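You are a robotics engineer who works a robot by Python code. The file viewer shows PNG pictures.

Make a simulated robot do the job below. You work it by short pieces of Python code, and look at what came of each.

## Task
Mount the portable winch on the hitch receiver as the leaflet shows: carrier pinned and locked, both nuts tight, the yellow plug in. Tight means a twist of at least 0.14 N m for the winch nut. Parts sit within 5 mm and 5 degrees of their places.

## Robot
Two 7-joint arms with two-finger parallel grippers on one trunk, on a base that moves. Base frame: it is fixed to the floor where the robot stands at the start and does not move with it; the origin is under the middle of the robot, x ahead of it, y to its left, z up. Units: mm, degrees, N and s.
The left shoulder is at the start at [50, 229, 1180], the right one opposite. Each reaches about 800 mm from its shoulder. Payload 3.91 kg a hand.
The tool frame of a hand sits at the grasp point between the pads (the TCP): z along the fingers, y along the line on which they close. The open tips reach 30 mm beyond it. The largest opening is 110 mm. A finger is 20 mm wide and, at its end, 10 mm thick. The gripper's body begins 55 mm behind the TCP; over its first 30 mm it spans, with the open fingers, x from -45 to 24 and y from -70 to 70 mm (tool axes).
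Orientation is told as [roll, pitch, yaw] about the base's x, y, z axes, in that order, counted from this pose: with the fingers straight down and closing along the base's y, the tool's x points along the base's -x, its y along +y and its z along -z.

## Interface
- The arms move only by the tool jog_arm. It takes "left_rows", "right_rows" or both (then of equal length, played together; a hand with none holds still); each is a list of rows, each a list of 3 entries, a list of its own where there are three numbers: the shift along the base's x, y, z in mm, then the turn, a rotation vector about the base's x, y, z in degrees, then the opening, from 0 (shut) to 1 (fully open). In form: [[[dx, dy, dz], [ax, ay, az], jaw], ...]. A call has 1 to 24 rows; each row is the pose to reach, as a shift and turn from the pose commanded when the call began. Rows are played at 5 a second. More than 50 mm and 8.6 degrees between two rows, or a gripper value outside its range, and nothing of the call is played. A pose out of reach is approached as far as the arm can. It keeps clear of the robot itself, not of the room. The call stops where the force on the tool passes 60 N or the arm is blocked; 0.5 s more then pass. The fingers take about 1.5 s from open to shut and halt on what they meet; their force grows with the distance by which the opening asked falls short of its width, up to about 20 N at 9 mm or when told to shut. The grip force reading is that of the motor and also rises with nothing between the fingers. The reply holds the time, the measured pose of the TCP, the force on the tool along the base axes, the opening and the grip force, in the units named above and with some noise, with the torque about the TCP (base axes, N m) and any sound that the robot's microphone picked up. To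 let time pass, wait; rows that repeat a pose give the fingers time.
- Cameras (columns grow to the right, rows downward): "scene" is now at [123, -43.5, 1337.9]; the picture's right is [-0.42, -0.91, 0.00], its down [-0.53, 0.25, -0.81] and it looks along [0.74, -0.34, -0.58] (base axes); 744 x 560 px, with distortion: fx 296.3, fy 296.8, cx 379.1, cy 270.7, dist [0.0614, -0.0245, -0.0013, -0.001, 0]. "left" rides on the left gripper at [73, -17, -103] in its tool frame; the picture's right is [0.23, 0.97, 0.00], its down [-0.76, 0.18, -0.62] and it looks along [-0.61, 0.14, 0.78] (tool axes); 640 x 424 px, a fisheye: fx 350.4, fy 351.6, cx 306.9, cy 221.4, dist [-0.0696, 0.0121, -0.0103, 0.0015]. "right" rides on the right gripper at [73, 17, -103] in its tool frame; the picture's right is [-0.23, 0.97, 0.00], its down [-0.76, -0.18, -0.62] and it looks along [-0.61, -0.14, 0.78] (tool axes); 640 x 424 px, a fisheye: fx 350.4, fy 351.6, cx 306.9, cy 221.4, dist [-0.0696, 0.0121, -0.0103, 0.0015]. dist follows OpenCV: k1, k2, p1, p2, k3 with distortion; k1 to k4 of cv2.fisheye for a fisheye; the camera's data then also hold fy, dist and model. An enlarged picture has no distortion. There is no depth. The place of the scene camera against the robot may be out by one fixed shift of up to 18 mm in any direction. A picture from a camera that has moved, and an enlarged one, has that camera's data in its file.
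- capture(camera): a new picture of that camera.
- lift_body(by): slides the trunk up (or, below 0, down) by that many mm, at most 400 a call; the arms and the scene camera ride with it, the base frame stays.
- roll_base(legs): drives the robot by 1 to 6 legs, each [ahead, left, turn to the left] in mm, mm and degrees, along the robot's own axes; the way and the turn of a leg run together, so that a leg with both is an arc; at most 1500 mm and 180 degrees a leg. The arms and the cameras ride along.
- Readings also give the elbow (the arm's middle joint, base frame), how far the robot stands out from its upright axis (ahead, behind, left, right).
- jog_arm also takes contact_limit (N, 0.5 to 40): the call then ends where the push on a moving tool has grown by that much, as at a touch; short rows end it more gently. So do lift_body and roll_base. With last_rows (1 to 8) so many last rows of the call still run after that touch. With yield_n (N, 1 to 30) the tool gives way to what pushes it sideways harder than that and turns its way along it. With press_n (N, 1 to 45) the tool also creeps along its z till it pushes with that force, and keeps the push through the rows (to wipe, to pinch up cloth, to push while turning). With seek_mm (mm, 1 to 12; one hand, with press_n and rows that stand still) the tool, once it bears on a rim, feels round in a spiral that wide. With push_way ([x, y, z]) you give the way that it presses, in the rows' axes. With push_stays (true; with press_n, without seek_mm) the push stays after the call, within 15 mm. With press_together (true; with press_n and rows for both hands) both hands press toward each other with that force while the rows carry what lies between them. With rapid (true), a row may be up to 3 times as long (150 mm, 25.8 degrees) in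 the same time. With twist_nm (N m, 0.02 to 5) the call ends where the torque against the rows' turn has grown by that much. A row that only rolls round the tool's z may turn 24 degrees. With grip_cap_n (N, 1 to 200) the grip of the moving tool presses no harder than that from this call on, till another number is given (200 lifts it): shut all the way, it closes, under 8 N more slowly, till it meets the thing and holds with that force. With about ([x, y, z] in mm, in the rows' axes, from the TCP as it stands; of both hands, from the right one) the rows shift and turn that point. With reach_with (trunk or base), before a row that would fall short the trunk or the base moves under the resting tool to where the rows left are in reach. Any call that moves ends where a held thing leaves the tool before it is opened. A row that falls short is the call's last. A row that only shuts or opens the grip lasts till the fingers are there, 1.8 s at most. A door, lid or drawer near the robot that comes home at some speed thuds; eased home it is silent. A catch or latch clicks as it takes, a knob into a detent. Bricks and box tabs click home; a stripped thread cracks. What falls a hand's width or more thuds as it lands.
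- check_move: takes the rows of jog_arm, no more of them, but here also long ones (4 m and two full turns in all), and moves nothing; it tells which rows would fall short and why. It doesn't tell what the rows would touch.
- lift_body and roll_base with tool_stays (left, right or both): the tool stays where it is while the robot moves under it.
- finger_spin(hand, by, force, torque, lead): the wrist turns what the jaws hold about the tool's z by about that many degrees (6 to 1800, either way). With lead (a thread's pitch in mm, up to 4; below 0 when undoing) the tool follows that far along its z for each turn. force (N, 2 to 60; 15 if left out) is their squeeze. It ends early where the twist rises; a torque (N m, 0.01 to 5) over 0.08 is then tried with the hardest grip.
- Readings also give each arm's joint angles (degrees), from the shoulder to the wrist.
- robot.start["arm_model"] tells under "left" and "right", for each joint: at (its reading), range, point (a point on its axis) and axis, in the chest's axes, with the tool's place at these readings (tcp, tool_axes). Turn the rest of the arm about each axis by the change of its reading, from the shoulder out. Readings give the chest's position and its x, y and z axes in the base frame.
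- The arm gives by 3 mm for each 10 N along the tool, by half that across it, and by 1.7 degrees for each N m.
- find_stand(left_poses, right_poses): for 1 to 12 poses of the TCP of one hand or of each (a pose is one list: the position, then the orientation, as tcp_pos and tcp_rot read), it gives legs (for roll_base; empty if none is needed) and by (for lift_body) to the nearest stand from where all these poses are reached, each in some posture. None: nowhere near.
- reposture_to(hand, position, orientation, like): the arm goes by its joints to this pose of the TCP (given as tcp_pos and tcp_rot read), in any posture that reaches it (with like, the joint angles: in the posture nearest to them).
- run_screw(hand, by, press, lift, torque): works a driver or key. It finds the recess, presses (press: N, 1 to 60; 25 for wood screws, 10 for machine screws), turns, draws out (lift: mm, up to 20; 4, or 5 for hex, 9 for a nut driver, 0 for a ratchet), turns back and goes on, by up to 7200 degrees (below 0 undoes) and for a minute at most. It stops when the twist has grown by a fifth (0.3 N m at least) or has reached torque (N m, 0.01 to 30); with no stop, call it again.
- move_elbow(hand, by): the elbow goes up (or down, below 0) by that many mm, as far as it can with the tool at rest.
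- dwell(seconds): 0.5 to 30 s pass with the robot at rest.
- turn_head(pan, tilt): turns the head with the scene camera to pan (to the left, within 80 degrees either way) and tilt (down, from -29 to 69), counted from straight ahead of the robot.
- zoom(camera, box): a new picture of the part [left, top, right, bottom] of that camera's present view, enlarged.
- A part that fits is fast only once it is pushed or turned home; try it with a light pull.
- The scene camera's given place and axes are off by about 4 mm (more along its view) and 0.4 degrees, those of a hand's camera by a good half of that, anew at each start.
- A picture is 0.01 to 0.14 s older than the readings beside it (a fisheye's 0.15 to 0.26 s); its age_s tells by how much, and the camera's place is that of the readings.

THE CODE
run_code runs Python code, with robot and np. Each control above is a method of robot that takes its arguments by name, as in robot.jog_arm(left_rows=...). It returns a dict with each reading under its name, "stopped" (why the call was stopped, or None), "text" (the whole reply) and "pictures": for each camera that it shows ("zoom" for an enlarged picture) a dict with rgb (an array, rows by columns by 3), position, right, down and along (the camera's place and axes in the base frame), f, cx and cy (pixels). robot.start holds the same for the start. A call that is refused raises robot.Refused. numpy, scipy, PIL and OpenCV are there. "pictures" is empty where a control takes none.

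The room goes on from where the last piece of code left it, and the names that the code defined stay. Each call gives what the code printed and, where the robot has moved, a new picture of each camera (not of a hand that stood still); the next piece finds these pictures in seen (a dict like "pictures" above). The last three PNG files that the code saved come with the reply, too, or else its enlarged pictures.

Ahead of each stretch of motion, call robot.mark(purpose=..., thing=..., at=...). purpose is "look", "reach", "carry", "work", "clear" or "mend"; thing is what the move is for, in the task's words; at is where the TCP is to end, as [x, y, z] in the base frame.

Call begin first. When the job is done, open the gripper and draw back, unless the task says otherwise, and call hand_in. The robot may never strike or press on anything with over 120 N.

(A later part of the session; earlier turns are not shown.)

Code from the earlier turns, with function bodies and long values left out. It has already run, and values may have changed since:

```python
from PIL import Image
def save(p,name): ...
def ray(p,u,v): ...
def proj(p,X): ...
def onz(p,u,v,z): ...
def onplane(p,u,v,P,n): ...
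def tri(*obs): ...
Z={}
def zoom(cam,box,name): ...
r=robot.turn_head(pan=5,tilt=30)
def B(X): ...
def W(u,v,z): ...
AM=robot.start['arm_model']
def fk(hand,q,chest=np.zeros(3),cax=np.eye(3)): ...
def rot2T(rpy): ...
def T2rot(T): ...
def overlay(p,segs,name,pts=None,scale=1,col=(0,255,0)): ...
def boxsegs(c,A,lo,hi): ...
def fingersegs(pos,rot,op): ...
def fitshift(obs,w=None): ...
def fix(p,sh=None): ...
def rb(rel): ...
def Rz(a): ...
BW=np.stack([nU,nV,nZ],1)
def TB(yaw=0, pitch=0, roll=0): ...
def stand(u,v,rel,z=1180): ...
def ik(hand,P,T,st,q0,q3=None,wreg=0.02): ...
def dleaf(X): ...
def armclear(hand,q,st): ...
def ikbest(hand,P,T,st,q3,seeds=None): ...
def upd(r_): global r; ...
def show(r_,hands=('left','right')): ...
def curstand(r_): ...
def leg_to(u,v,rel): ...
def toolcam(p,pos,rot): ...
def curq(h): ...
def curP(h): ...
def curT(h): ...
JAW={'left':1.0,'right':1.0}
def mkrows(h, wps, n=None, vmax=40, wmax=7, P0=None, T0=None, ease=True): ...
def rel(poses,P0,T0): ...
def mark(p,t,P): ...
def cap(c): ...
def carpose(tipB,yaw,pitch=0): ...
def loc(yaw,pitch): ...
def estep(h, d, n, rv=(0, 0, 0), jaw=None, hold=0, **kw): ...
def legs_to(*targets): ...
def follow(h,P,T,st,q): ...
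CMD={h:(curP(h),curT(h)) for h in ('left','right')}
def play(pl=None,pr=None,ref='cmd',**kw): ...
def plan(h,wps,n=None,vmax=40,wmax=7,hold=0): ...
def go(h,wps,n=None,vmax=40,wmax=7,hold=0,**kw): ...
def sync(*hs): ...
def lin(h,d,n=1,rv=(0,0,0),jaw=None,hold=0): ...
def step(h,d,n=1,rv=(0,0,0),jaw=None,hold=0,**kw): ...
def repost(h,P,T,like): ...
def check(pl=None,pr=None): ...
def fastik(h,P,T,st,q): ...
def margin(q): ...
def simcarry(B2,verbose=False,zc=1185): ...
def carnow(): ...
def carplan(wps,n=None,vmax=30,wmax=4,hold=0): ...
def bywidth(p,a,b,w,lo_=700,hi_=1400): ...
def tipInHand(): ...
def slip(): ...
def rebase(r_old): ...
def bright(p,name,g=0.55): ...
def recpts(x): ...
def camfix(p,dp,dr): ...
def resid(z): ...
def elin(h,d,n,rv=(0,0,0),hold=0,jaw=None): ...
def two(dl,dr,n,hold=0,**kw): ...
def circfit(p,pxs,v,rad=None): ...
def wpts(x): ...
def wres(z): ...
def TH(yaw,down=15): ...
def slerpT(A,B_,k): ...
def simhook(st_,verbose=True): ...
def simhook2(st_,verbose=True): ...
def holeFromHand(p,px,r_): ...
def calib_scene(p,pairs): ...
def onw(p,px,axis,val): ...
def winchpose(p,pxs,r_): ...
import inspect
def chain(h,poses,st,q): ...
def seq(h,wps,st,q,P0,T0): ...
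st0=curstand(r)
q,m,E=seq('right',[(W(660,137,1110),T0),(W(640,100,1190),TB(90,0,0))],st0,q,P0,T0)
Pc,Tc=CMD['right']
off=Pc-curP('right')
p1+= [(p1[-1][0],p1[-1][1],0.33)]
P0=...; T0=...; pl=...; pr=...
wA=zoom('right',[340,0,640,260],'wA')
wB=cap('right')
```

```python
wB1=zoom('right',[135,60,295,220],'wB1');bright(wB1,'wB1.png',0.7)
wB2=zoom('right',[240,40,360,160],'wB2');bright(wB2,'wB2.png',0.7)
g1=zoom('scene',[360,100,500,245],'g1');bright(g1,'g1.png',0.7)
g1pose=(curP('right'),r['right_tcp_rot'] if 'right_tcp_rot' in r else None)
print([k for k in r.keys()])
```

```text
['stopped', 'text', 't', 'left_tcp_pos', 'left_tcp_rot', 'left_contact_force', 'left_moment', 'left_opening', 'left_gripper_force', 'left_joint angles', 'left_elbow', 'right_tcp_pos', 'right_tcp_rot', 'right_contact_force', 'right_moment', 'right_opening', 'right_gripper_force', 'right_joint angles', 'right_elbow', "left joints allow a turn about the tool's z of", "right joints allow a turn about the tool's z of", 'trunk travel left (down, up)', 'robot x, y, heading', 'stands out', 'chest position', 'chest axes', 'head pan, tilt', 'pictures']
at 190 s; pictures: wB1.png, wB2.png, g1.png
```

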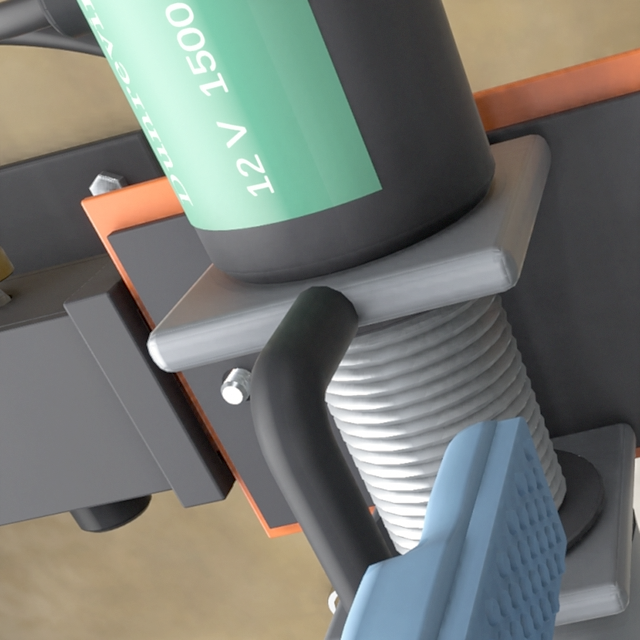

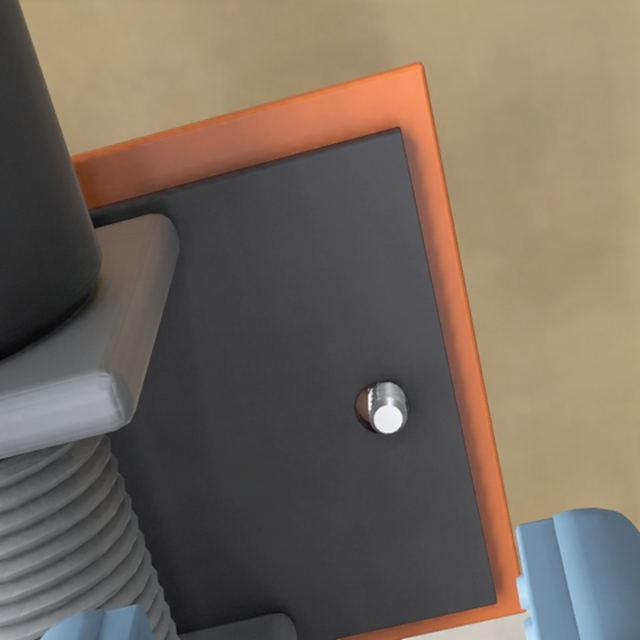

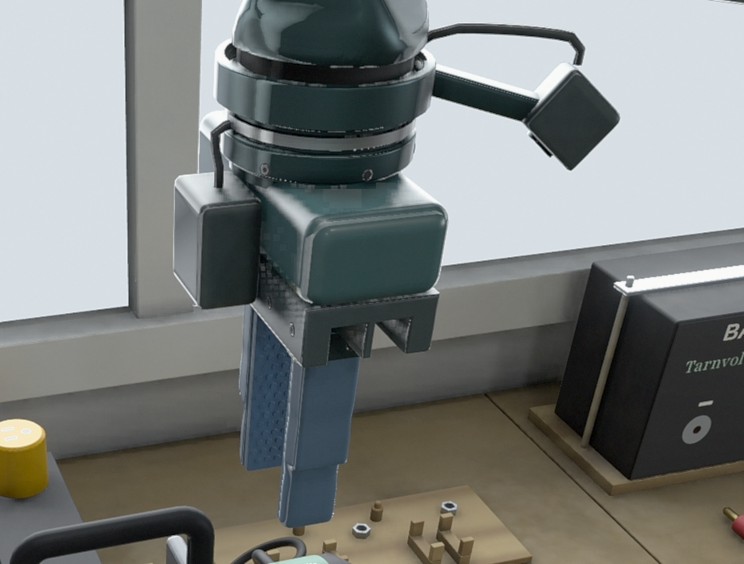

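```python
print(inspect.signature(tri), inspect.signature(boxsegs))
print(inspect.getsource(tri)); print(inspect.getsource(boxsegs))
for nm,p,px,z in [('front stud top',wB2,(388,418),981),('rear stud top',wB1,(233,393),981),('base FR',wB2,(400,127),968),('base FL',wB2,(496,602),968),('base RR',wB1,(108,234),968),('plate FR',wB2,(421,63),964),('plate RR',wB1,(82,200),964),('plate RL',wB1,(269,538),964),('collar R front',wB1,(112,280),973),('collar L front',wB1,(228,497),973)]:
    print(nm,B(onz(p,*px,z)).round(1))
```

```text
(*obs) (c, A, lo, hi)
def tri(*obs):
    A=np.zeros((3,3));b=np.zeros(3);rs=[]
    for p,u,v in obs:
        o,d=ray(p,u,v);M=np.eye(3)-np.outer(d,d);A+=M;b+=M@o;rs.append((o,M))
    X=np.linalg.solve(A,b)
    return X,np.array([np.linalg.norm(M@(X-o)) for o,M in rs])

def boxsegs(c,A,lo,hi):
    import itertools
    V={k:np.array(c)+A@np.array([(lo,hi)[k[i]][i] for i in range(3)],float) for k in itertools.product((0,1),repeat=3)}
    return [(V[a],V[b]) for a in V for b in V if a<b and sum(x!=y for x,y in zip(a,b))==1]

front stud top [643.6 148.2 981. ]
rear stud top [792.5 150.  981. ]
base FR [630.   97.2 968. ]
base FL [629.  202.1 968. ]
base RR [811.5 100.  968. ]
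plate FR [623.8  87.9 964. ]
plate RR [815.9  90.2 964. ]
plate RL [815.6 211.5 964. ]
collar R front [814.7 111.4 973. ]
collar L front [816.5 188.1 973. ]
at 190 s; pictures: none, as the robot has not moved
```

```python
print('corner F',[x.round(1) for x in (lambda X:(B(X[0]),X[1]))(tri((wA,180,512),(wB1,503,253)))])
print('corner R',[x.round(1) for x in (lambda X:(B(X[0]),X[1]))(tri((wA,88,450),(wB1,150,343)))])
def winchsegs(uc=720,vc=151,top=1062,hu=41):
    c=W(uc,vc,0)
    s=boxsegs(c,BW,(-hu,-50,968),(hu,-41,top))+boxsegs(c,BW,(-hu,41,968),(hu,50,top))+boxsegs(c,BW,(-90,-52,964),(90,52,968))
    return s
sg=winchsegs()
overlay(wA,sg,'o1.png');overlay(wB1,sg,'o2.png');overlay(wB2,sg,'o3.png')
```

```text
corner F [array([ 679.2,  104.1, 1056.3]), array([0.6, 0.6])]
corner R [array([ 763.7,  103.6, 1058.5]), array([0.9, 0.9])]
at 190 s; pictures: o1.png, o2.png, o3.png
```

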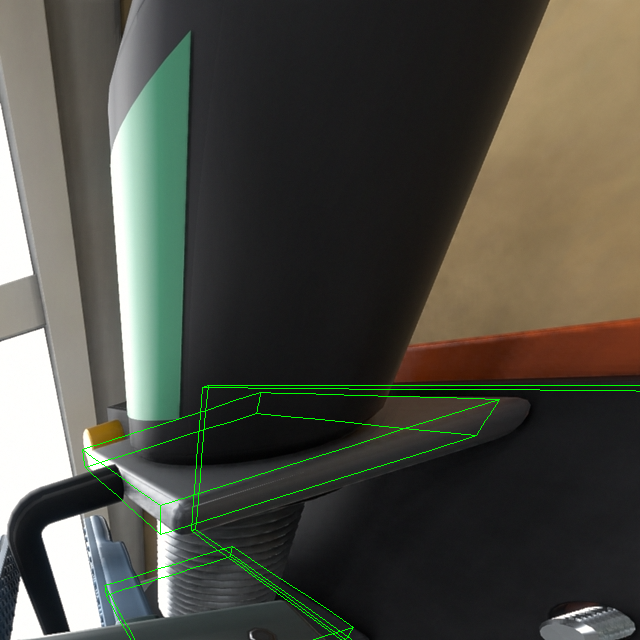

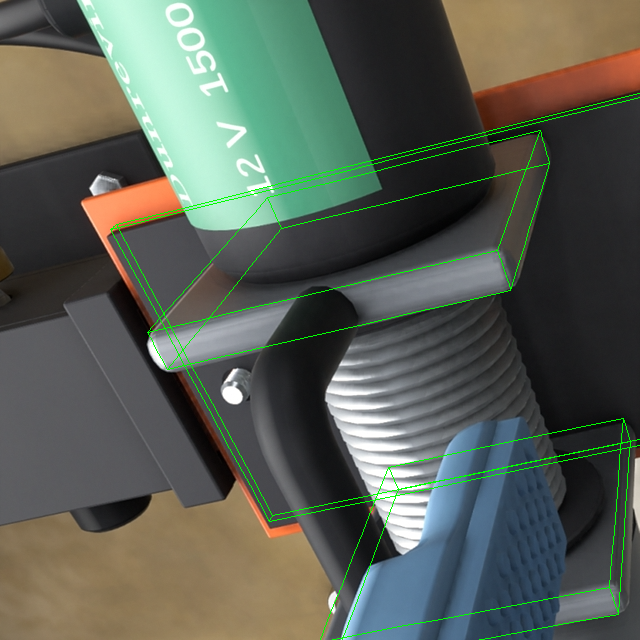

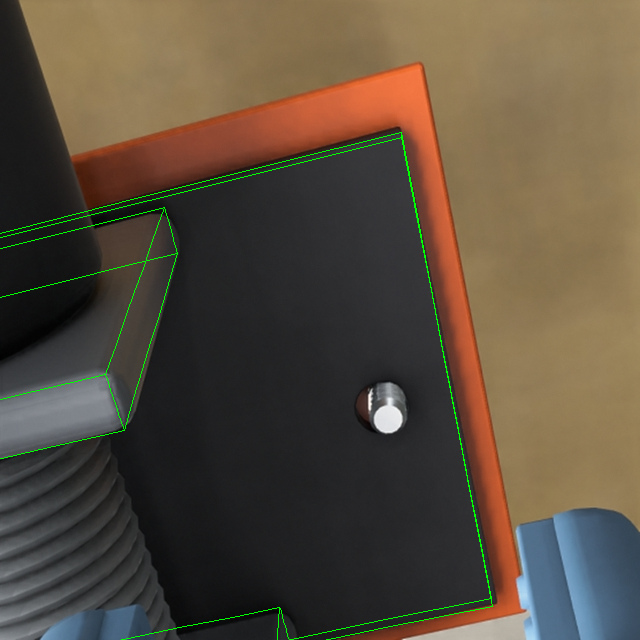

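```python
mark('reach','first nut',W(855,-88,1100))
upd(robot.roll_base(legs=legs_to((365,100,0))));show(r)
if not r['stopped']:
    upd(robot.lift_body(by=-95));sync();show(r)
ps=cap('scene');pr_=cap('right');bright(pr_,'r.png',0.7)
```

```text
stopped: None t 192.2
left B [ 573.88  569.05 1211.6 ] rot [  0.3  -0.2 -59.8] F [ 0.65  0.27 -0.2 ] M [-0.01  0.02 -0.03] open 46.2 gf 0.0 q [ 96. 112. -67. 124. -75. 115. 135.] elb [ 308.  621. 1271.] [351, 315, 268]
right B [ 849.05  -87.72 1194.3 ] rot [-0.3 -0.2 91.9] F [0.29 0.08 0.5 ] M [-0.   -0.02  0.01] open 33.1 gf 0.1 q [ 114.   38. -104.   90.  109.  -91.  -42.] elb [ 640. -306. 1371.] [521, 445, 415]
base [ 357.96   98.35 1272.7 ] -0.40000000000000036 head [-14.9, 41.9]
stopped: None t 193.9
left B [ 575.61  568.37 1118.3 ] rot [  0.3  -0.2 -59.8] F [ 0.45 -0.92  0.7 ] M [-0.04 -0.02 -0.03] open 46.2 gf 0.1 q [ 96. 112. -66. 124. -75. 115. 135.] elb [ 309.  621. 1173.] [304, 237, 198]
right B [ 850.44  -88.28 1100.8 ] rot [-0.3 -0.3 91.9] F [-0.54  0.48 -0.1 ] M [-0.02 -0.01  0.02] open 33.1 gf 0.1 q [ 114.   38. -104.   90.  109.  -91.  -42.] elb [ 643. -308. 1277.] [491, 399, 380]
base [ 358.35   98.04 1177.3 ] -0.40000000000000036 head [-14.9, 41.9]
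at 194 s; pictures: scene, right, left, r.png
```

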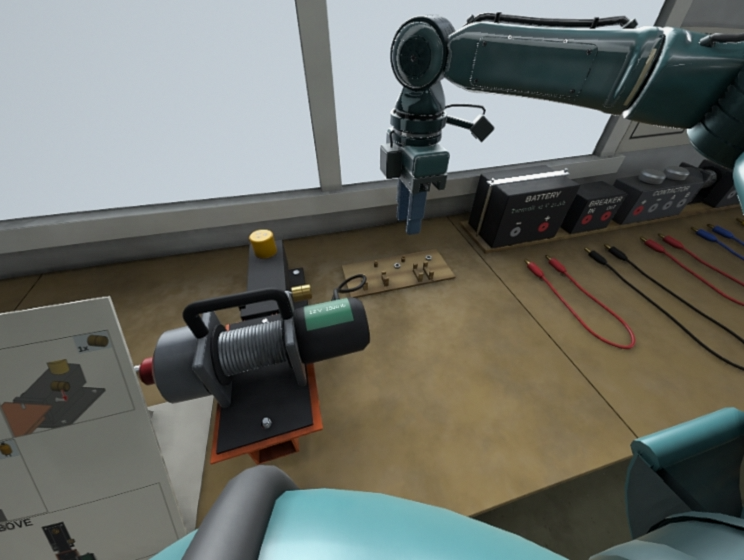

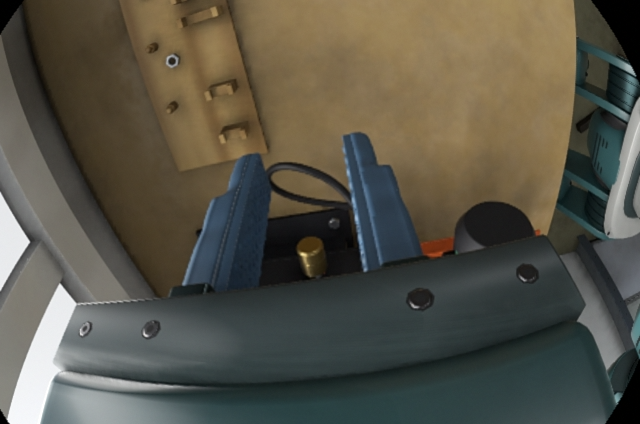

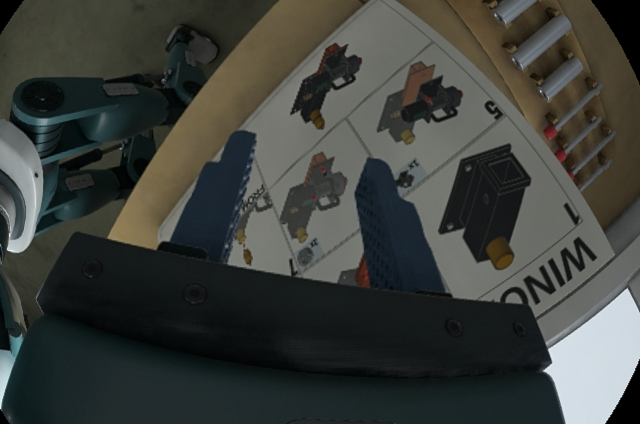

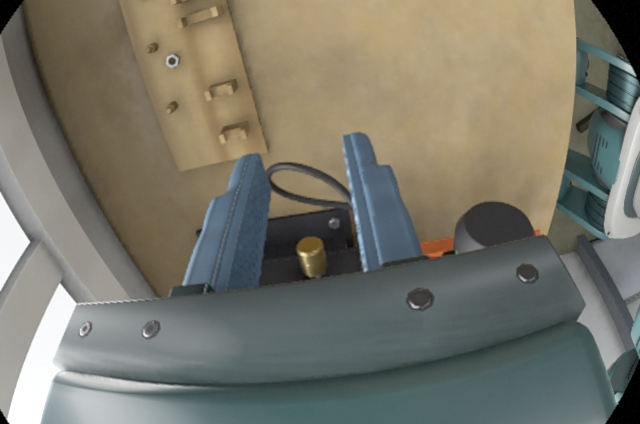

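```python
nA=zoom('right',[130,15,230,115],'nA');bright(nA,'nA.png',0.8)
nA2=zoom('right',[110,0,230,30],'nA2');bright(nA2,'nA2.png',0.8)
sF=zoom('scene',[200,330,330,470],'sF');bright(sF,'sF.png',0.8)
```

```text
at 194 s; pictures: nA.png, nA2.png, sF.png
```

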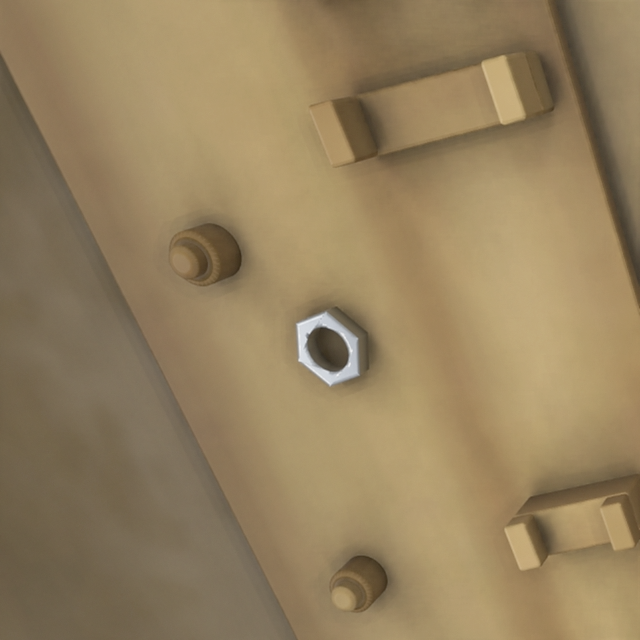

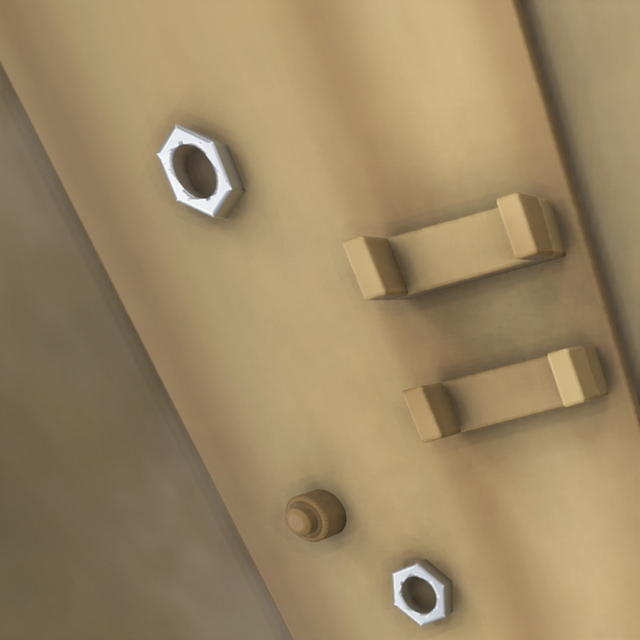

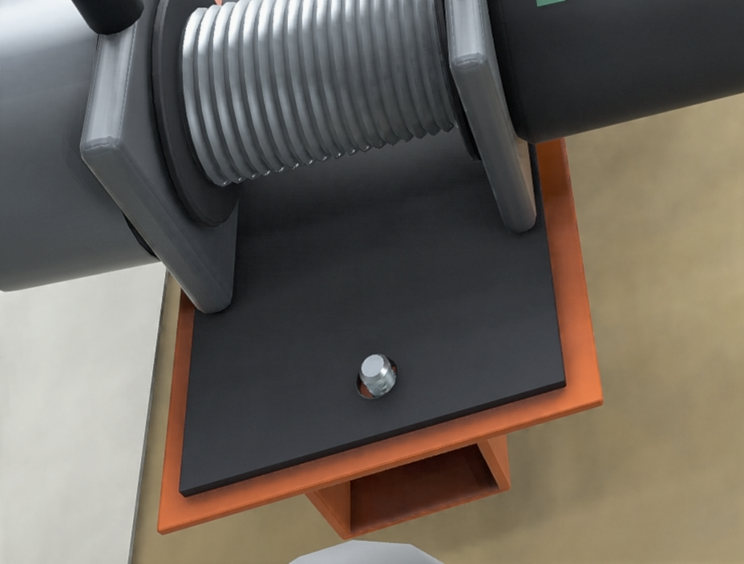

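```python
print(list(Z.keys()))
p0=robot.start['pictures']['scene']
for nm,X in [('n1',W(982,-122,870)),('n2',W(993,-210,870)),('peg1',W(1000,-75,875)),('peg2',W(1003,-142,875))]:
    print(nm,proj(p0,X[None]).round(1))
c=proj(p0,W(985,-140,870)[None])[0].astype(int)
im=Image.fromarray(p0['rgb']).crop((c[0]-45,c[1]-30,c[0]+45,c[1]+30)).resize((900,600),Image.BICUBIC);im.save('st.png')
for k,p in Z.items():
    try:
        q=proj(p,W(985,-140,870)[None])[0]
        h,w=p['rgb'].shape[:2]
        if 0<q[0]<w and 0<q[1]<h and (W(985,-140,870)-np.array(p['position']))@np.array(p['along'])>0: print(k,q.round(),B(np.array(p['position'])).round(),round(p['f']))
    except Exception as e: pass
```

```text
['a1', 'a2', 'a3', 'b1', 'b2', 'b3', 'b4', 'b5', 'b6', 'c1', 'c2', 'c3', 'd1', 'd2', 'e1', 'e2', 'e3', 'e4', 'e5', 'e6', 'f1', 'g1', 'g2', 'h1', 'i1', 'j1', 'j2', 'k1', 'l1', 'l2', 'l3', 'm1', 'm2', 'n1', 'n2', 'n3', 'n4', 'o1', 'o2', 'p1', 'p2', 'p3', 'q1', 'q2', 'q3', 'q4', 'q5', 'q6', 's1', 's2', 's3', 't1', 't2', 't3', 'u1', 'u2', 'u3', 'v1', 'v2', 'v3', 'w1', 'w2', 'x1', 'x2', 'y1', 'y2', 'y3', 'A1', 'A2', 'A3', 'B0', 'B1', 'C1', 'C2', 'D0', 'D1', 'C3', 'D2', 'E1', 'E2', 'E3', 'D3', 'E4', 'F1', 'D4', 'F2', 'F3', 'z1.png', 'z2.png', 'z3.png', 'z1', 'z3', 'wA', 'wB1', 'wB2', 'nA', 'nA2', 'sF']
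n1 [[366.2 233.6]]
n2 [[391.9 229.7]]
peg1 [[351.2 230.8]]
peg2 [[371.3 228.7]]
a1 [295.  94.] [ 130.  -11. 1338.] 1244
c2 [445. 189.] [ 129.   44. 1348.] 1897
e3 [135. 359.] [ 701.  374. 1357.] 338
g1 [400. 510.] [ 274.  272. 1419.] 1179
l2 [435. 164.] [ 486.  352. 1400.] 1308
o1 [ 90. 186.] [ 904.  659. 1328.] 251
q2 [302. 209.] [ 446.  134. 1083.] 304
u2 [449. 216.] [ 334.  -75. 1405.] 1994
u3 [267. 480.] [ 644.  216. 1138.] 328
v1 [241. 430.] [ 920. -249. 1089.] 1078
v2 [282. 485.] [ 869.   39. 1276.] 980
v3 [433. 218.] [ 485.   12. 1398.] 1925
w1 [328. 583.] [ 886.   62. 1050.] 845
w2 [128. 240.] [ 921. -295.  997.] 806
x1 [447. 234.] [ 485.   12. 1396.] 1843
x2 [ 60. 345.] [ 921. -296.  978.] 1065
C2 [269. 266.] [ 483. -253. 1030.] 317
D0 [ 77. 442.] [ 549. -252. 1010.] 274
D1 [ 83. 442.] [ 551. -255. 1025.] 274
D2 [173. 416.] [ 550. -254. 1118.] 274
E2 [493. 113.] [ 277.  270. 1415.] 962
z1 [554. 123.] [ 274.  272. 1419.] 1159
nA [289. 290.] [ 836. -163. 1205.] 1350
nA2 [386. 545.] [ 836. -163. 1205.] 1131
at 194 s; pictures: st.png
```

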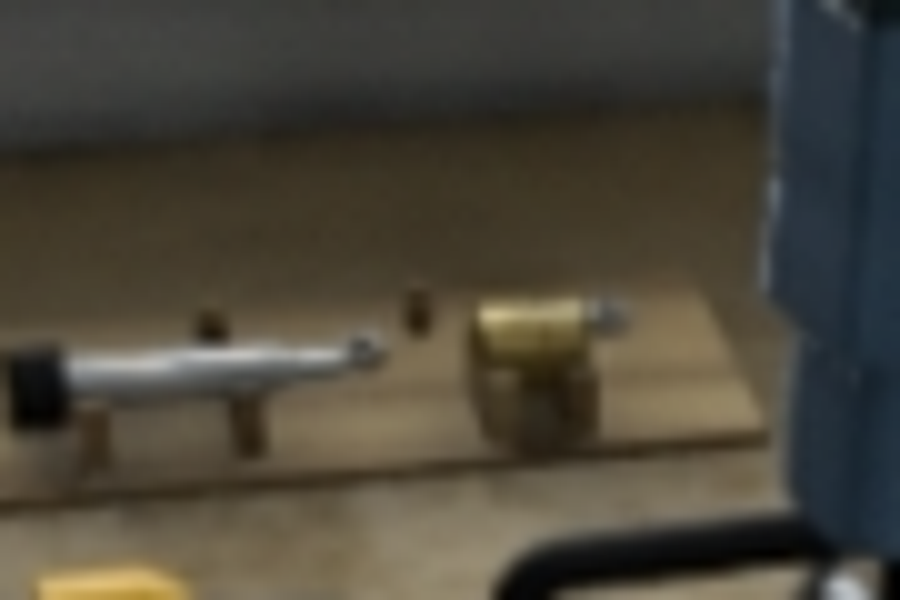

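```python
def hexfit(p,pxs,z):
    X=np.array([B(onz(p,*q,z)) for q in pxs])[:,:2];c=X.mean(0);d=X-c
    a=np.degrees(np.angle(np.mean(np.exp(6j*np.arctan2(d[:,1],d[:,0])))))/6
    return c.round(2),np.linalg.norm(d,axis=1).round(2),round(a,1)
n1px=[(326,309),(358,334),(360,374),(331,386),(298,362),(297,323)]
n2px=[(176,123),(215,143),(232,188),(215,218),(177,200),(157,154)]
for z in (869,871.5):
    print(z,hexfit(nA,n1px,z),hexfit(nA2,n2px,z))
for k in ('v1','w2','x2'):
    bright(Z[k],k+'.png',0.8)
```

```text
869 (array([ 982.5, -127.7]), array([7.92, 7.92, 7.68, 7.82, 8.1 , 7.46]), np.float64(7.5)) (array([ 991.36, -214.47]), array([7.82, 7.66, 7.51, 7.84, 7.67, 7.8 ]), np.float64(26.9))
871.5 (array([ 981.41, -127.97]), array([7.86, 7.86, 7.63, 7.77, 8.04, 7.4 ]), np.float64(7.5)) (array([ 990.2 , -214.09]), array([7.77, 7.6 , 7.46, 7.78, 7.61, 7.75]), np.float64(26.9))
at 194 s; pictures: v1.png, w2.png, x2.png
```

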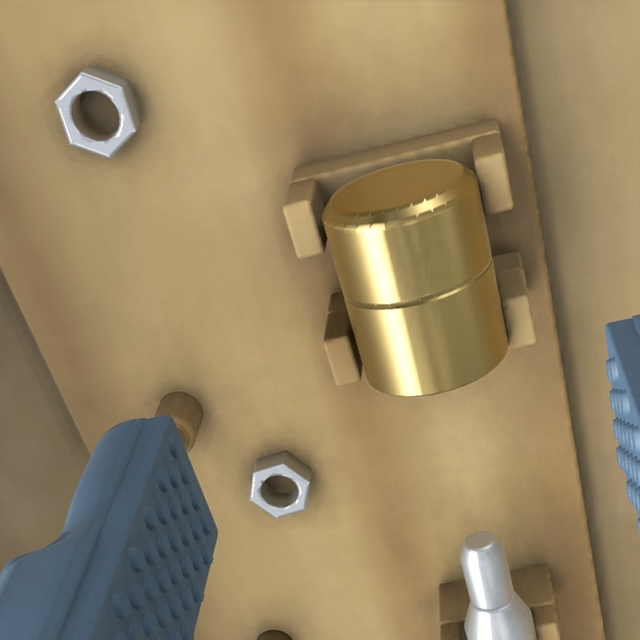

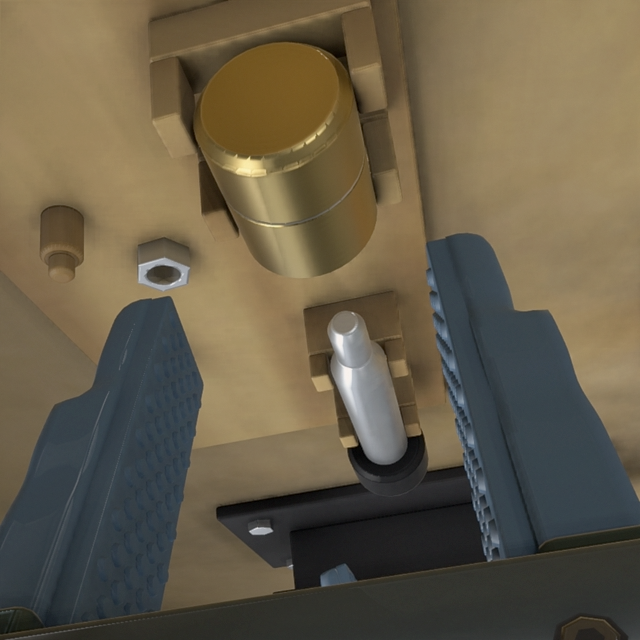

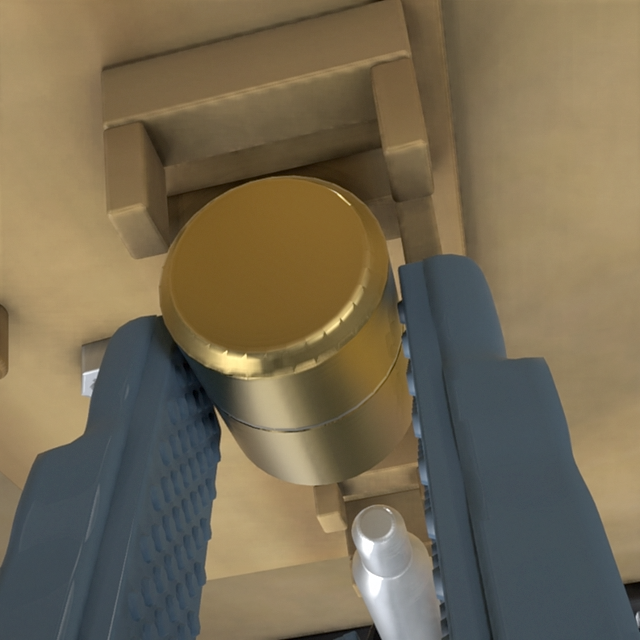

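```python
mark('reach','first nut',W(982,-128,896))
pr=plan('right',[(W(962,-122,975),TB(122),0.23),(W(982,-128,920),TB(127.5),0.22)],vmax=40,hold=1)
print(len(pr),check(pr=pr))
play(pr=pr);show(r,('right',))
nB=zoom('right',[240,70,380,210],'nB');bright(nB,'nB.png',0.8)
```

```text
9 every row is in reach
stopped: None t 196.2
right B [ 982.08 -126.63  918.7 ] rot [  0.3   0.  127.5] F [-0.51 -0.03  0.2 ] M [ 0.02 -0.06  0.  ] open 24.7 gf 0.0 q [  89.   20. -106.   44.  101.  -79. -105.] elb [ 704. -221. 1165.] [462, 443, 460]
base [ 358.35   98.04 1175.7 ] -0.40000000000000036 head [-14.9, 42.0]
at 196 s; pictures: scene, right, nB.png
```

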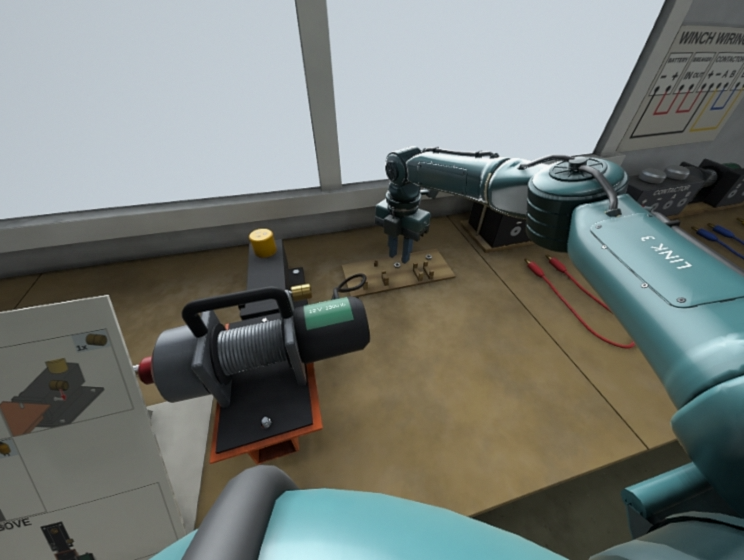

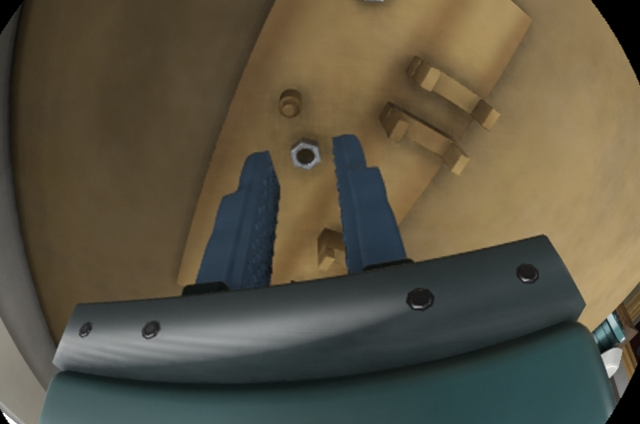

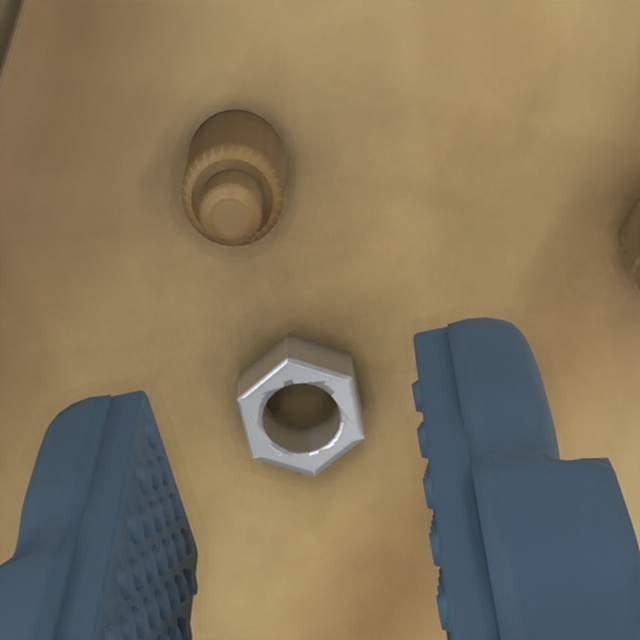

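```python
px=[(289,359),(353,378),(365,438),(314,477),(251,458),(237,400)]
for z in (867,869,871.5,874): print(z,hexfit(nB,px,z),hexfit(nA,n1px,z)[0])
cA=np.mean(n1px,0);cB=np.mean(px,0)
X,e=tri((nA,*cA),(nB,*cB));print(B(X),e)
tc=toolcam(nB,curP('right'),r['right_tcp_rot'])
for nm,q in [('L+',(145,391)),('R+',(414,334)),('L-',(197,552))]:
    print(nm,onz(tc,*q,30).round(2))
print(proj(tc,np.array([[10,-12.35,30],[10,12.35,30],[-10,-12.35,30],[-10,12.35,30]])))
# nut thickness from the near vertical edge
Xt=onz(nB,289,359,871.5)
for h in (5,6,6.5,7): print(h,proj(nB,(Xt-[0,0,h])[None]))
```

```text
867 (array([ 978.63, -121.17]), array([7.91, 8.07, 8.06, 8.05, 8.08, 8.04]), np.float64(5.5)) [ 983.38 -127.49]
869 (array([ 979.08, -122.14]), array([7.81, 7.97, 7.95, 7.95, 7.97, 7.93]), np.float64(5.5)) [ 982.5 -127.7]
871.5 (array([ 979.63, -123.34]), array([7.68, 7.84, 7.82, 7.82, 7.84, 7.8 ]), np.float64(5.5)) [ 981.41 -127.97]
874 (array([ 980.19, -124.55]), array([7.56, 7.71, 7.69, 7.69, 7.71, 7.67]), np.float64(5.5)) [ 980.31 -128.23]
[ 980.15 -127.26  876.4 ] [1.49 1.49]
L+ [ 11.49 -12.9   30.  ]
R+ [11.44 14.75 30.  ]
L- [ -8.4  -13.03  30.  ]
[[154.42 402.9 ]
 [392.79 352.25]
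 [206.84 562.77]
 [427.79 519.64]]
5 [[289.1  339.75]]
6 [[289.13 336.  ]]
6.5 [[289.15 334.14]]
7 [[289.17 332.29]]
at 196 s; pictures: none, as the robot has not moved
```

```python
DC=np.array([-1.5,-0.9,0.])
def Tof(p):
    # tool orientation from the right camera's axes
    Ac=np.array([[-0.23,0.97,0.0],[-0.76,-0.18,-0.62],[-0.61,-0.14,0.78]]).T
    Aw=np.array([p['right'],p['down'],p['along']]).T
    U,_,Vt=np.linalg.svd(Aw@Ac.T);return U@Vt
def rfix(p): return camfix(p,Tof(p)@DC,np.zeros(3))
a,b=rfix(nA),rfix(nB)
X,e=tri((a,*cA),(b,*cB));print(B(X),e)
for z in (870,871.5,873): print(z,hexfit(b,px,z),hexfit(a,n1px,z)[0])
print(B(CMD['right'][0]),B(curP('right')))
```

```text
[ 980.31 -126.01  877.74] [1.33 1.33]
870 (array([ 979.09, -120.88]), array([7.76, 7.92, 7.9 , 7.9 , 7.92, 7.88]), np.float64(5.5)) [ 982.92 -126.28]
871.5 (array([ 979.43, -121.61]), array([7.68, 7.84, 7.82, 7.82, 7.84, 7.8 ]), np.float64(5.5)) [ 982.26 -126.43]
873 (array([ 979.76, -122.33]), array([7.61, 7.76, 7.75, 7.74, 7.76, 7.73]), np.float64(5.5)) [ 981.6  -126.59]
[ 982. -128.  920.] [ 982.08 -126.63  918.7 ]
at 196 s; pictures: none, as the robot has not moved
```

```python
P0,T0=CMD['right'];T1=TB(125.5)
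dz=[4,8,11.5,14,15.5,16.7,17.9,19.1,20.3,21.5,22.7,23.9,25.1,26.3]
pr=[]
for i,d in enumerate(dz):
    k=min(1,(i+1)/3)
    pr.append((P0+BW@np.array([-2.1*k,3.8*k,-d]),slerpT(T0,T1,k),JAW['right']))
play(pr=pr,contact_limit=2.0);show(r,('right',));print(r['text'][:300])
nC=zoom('right',[250,100,370,220],'nC');bright(nC,'nC.png',0.8)
```

```text
stopped: stopped in row 14 (right hand): the force on the tool changed by as much as was asked; the commanded pose now lies on the row's line, as far along as the tool got t 199.5
right B [ 979.84 -124.02  896.1 ] rot [  0.2   0.2 125.7] F [-0.15  0.17  1.  ] M [-0.   -0.03 -0.02] open 24.7 gf 0.0 q [  87.   19. -106.   43.  100.  -77. -103.] elb [ 702. -217. 1151.] [459, 439, 457]
base [ 358.35   98.04 1175.6 ] -0.40000000000000036 head [-14.9, 42.0]
  > stopped in row 14 (right hand): the force on the tool changed by as much as was asked; the commanded pose now lies on the row's line, as far along as the tool got
t: 199.5
left_tcp_pos: [700.9, 403.9, 1117.9]
left_tcp_rot: [0.3, -0.1, -74.5]
left_contact_force: [1.8, 0.5, 0.6]
left_moment: [0.0, 0.01, 0.01]
left_opening: 46.2
left_gripper_force: 0.0
left_joint angles: [96.1, 111.9, -66.1, 123.8, -74.5, 115.2, 135.4]
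left_elbow: [456.0, 524.2, 1171.8]
right_tc
at 200 s; pictures: scene, right, nC.png
```

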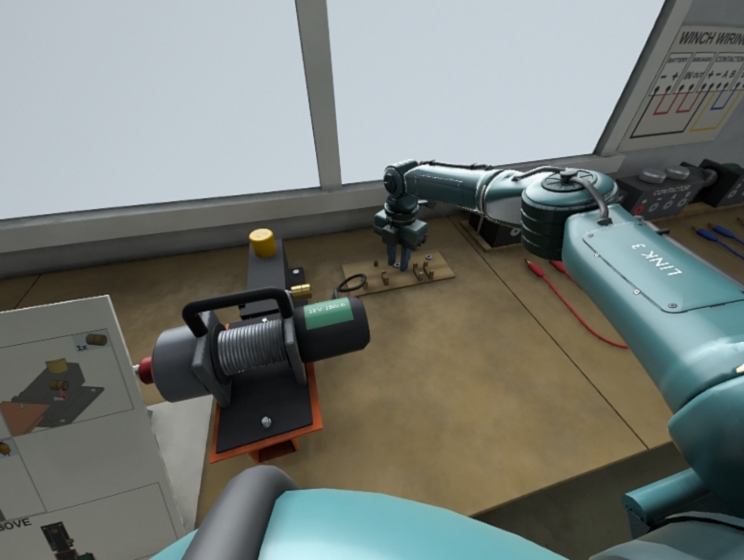

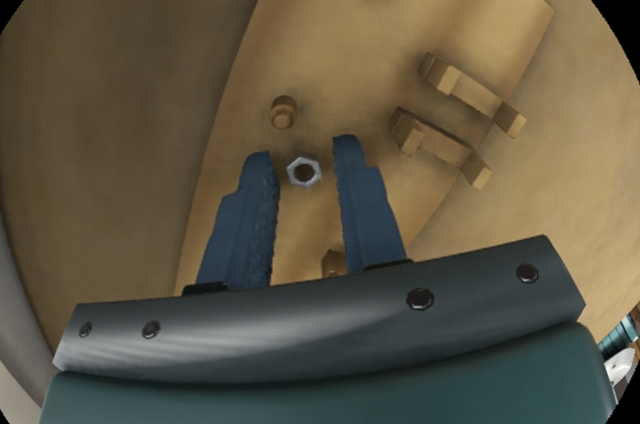

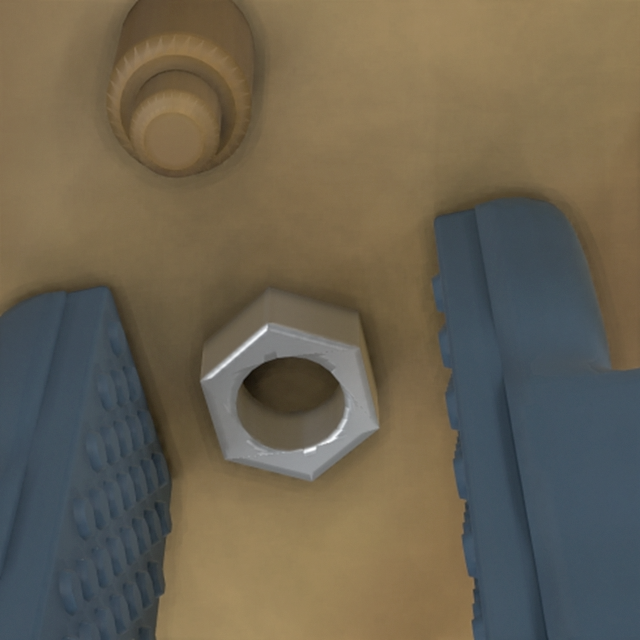

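```python
def tcam(p):
    q=toolcam(p,curP('right'),r['right_tcp_rot']);q['position']=q['position']+DC;return q
def hext(tc,pxs,z):
    X=np.array([onz(tc,*q,z) for q in pxs])[:,:2];c=X.mean(0);d=X-c
    a=np.degrees(np.angle(np.mean(np.exp(6j*np.arctan2(d[:,1],d[:,0])))))/6
    return c.round(2),np.linalg.norm(d,axis=1).round(2),round(a,1)
tc=tcam(nC);print(tc['position'])
for nm,q in [('L+',(108,287)),('R+',(435,217)),('L-',(168,478))]: print(nm,onz(tc,*q,30).round(2))
px=[(268,323),(360,347),(380,428),(311,481),(225,460),(201,379)]
for z in (23,23.5,24): print(z,hext(tc,px,z))
Xt=onz(tc,268,323,23.5)
for h in (5,6,6.5,7): print(h,proj(tc,(Xt+[0,0,h])[None]))
print(onz(tc,268,288,30),onz(tc,359,313,30),onz(tc,360,347,23.5))
```

```text
[  71.83   15.58 -103.39]
L+ [  9.09 -15.7   30.  ]
R+ [ 8.98 12.06 30.  ]
L- [-10.35 -16.05  30.  ]
23 (array([-1.38, -2.46]), array([7.76, 7.78, 7.81, 7.77, 7.83, 7.76]), np.float64(0.1))
23.5 (array([-1.67, -2.53]), array([7.79, 7.81, 7.84, 7.8 , 7.86, 7.79]), np.float64(0.1))
24 (array([-1.96, -2.6 ]), array([7.82, 7.84, 7.87, 7.83, 7.89, 7.82]), np.float64(0.1))
5 [[268.76 293.88]]
6 [[268.92 288.26]]
6.5 [[269.01 285.48]]
7 [[269.09 282.71]]
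[ 5.93 -2.7  30.  ] [ 1.9   4.22 30.  ] [ 2.28  4.21 23.5 ]
at 200 s; pictures: none, as the robot has not moved
```

```python
BOX=[250,100,370,220]
TC=dict(tc);TC['position']=tc['position']+np.array([0.65,1.9,0])
P0,T0=CMD['right']
P1=P0+T0@np.array([-1.2,-0.5,-0.7])
play(pr=[(P1,T0,JAW['right']),(P1,T0,0.0),(P1,T0,0.0),(P1,T0,0.0)]);show(r,('right',))
nD=zoom('right',BOX,'nD');bright(nD,'nD.png',0.8)
```

```text
stopped: None t 200.8
right B [ 978.98 -123.1   896.5 ] rot [  0.2   0.2 125.6] F [-0.88  0.6  -0.1 ] M [-0.01  0.01  0.04] open 12.5 gf 20.2 q [  87.   20. -106.   44.  100.  -77. -103.] elb [ 702. -221. 1153.] [460, 438, 454]
base [ 358.35   98.04 1175.7 ] -0.40000000000000036 head [-14.9, 42.0]
at 201 s; pictures: scene, right, nD.png
```

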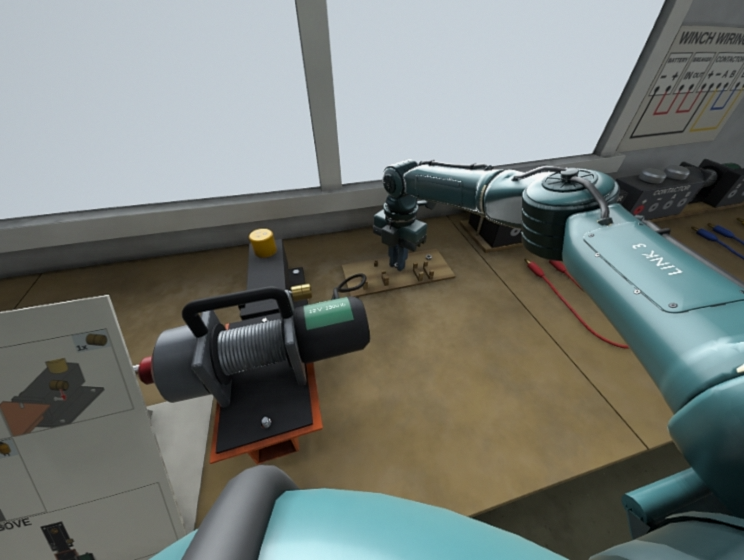

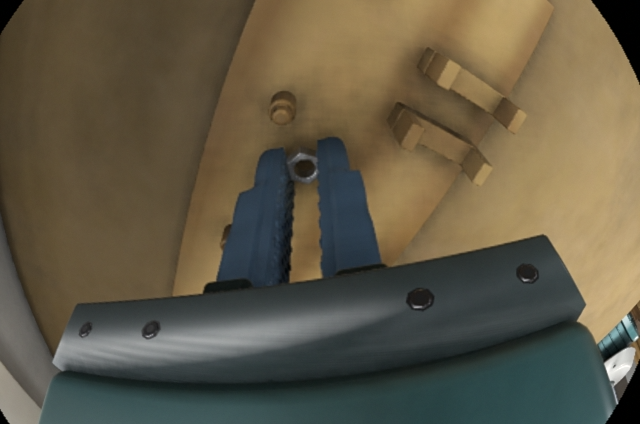

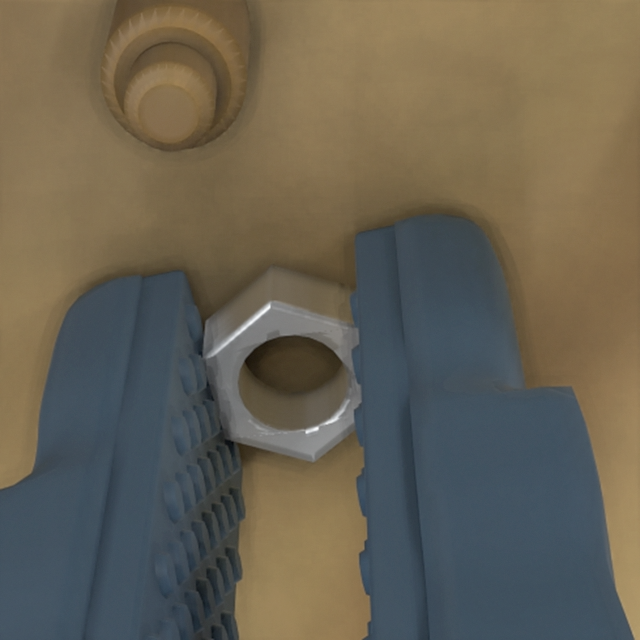

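```python
def hex4(pxs,z):
    X=np.array([onz(TC,*q,z) for q in pxs])[:,:2];return X.round(2),X.mean(0).round(2)
print(hex4([(271,301),(314,461)],24.3),hex4([(271,266)],30.4),hex4([(184,271),(355,234)],30))
mark('carry','first nut',W(644,149,1011))
P0,T0=CMD['right']
pr=plan('right',[(P0+[0,0,35],T0,0.0),(W(950,-115,1010),T0,0.0),(W(810,-65,1100),TB(123),0.0),(W(685,45,1108),TB(120),0.0),(W(644,138,1072),TB(120),0.0),(W(644,149,1024),TB(120),0.0)],vmax=42,hold=1)
print(len(pr),check(pr=pr))
play(pr=pr);show(r,('right',))
nE=zoom('right',BOX,'nE');bright(nE,'nE.png',0.8)
sG=zoom('scene',[215,350,325,450],'sG');bright(sG,'sG.png',0.7)
```

```text
(array([[ 8.22, -0.06],
       [-7.39, -0.11]]), array([ 0.41, -0.09])) (array([[ 8.28, -0.13]]), array([ 8.28, -0.13])) (array([[ 9.69, -7.22],
       [ 9.67,  7.31]]), array([9.68, 0.05]))
19 every row is in reach
stopped: None t 204.8
right B [ 643.99  149.31 1022.8 ] rot [ -0.   -0.3 119.6] F [ 0.71 -0.33  0.  ] M [ 0.01 -0.01  0.02] open 12.5 gf 20.0 q [ 112.    5. -101.  113.  108.  -74.  -16.] elb [ 695. -136. 1290.] [424, 160, 138]
base [ 358.35   98.04 1176.2 ] -0.40000000000000036 head [-14.9, 42.0]
at 205 s; pictures: scene, right, nE.png, sG.png
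```

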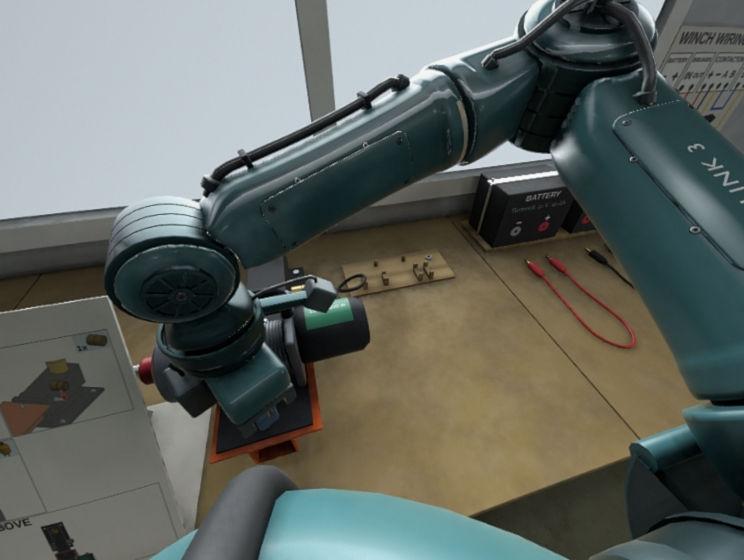

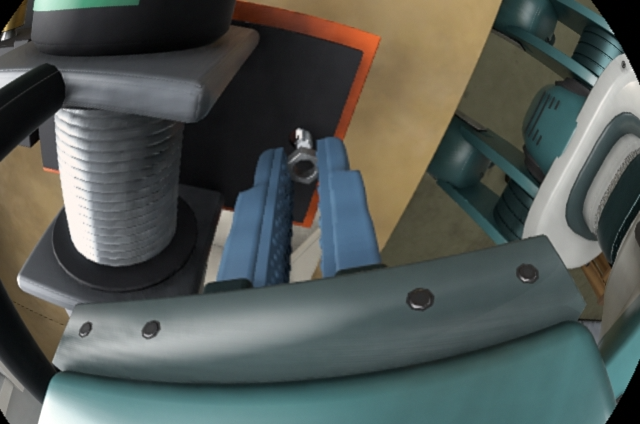

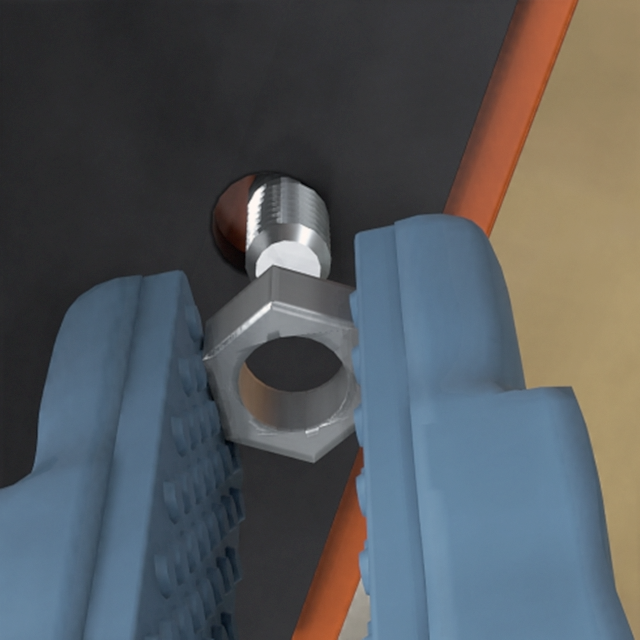

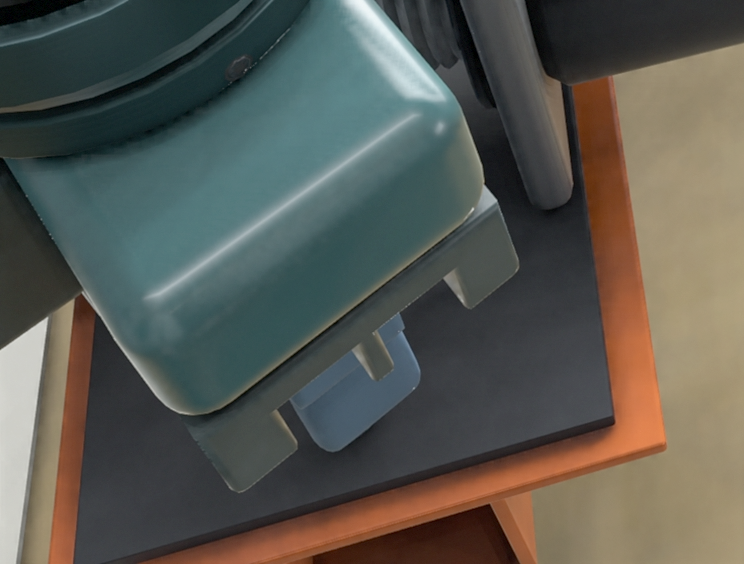

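```python
im=Image.fromarray(nE['rgb']).crop((200,160,360,320)).resize((800,800),Image.BICUBIC);im.save('c1.png')
print(TC['f'],nE['f'])
for z in (40,41.8,44):
    print(z,onz(TC,288,267,z).round(2),onz(TC,288,240,z).round(2),np.linalg.norm(onz(TC,246,252,z+1.3)-onz(TC,330,252,z+1.3)))
pf=cap('right');pf=rfix(pf)
for nm,px,z in [('plate FR',(380,36),964),('base FR',(364,52),968),('plate FL',(312,226),964)]:
    print(nm,B(onz(pf,*px,z)).round(1))
nF=zoom('right',[150,10,390,250],'nF');overlay(rfix(nF),winchsegs(720,151,1060),'o1.png')
```

```text
1755.5 1755.5
40 [ 3.23  0.06 40.  ] [ 5.76  0.67 40.  ] 7.515900414215138
41.8 [ 2.36 -0.16 41.8 ] [ 4.92  0.46 41.8 ] 7.609402595554491
44 [ 1.3  -0.42 44.  ] [ 3.9  0.2 44. ] 7.723683039413698
plate FR [626.8  88.4 964. ]
base FR [632.1  98.3 968. ]
plate FL [624.3 205.2 964. ]
at 205 s; pictures: c1.png, nF.png, o1.png
```

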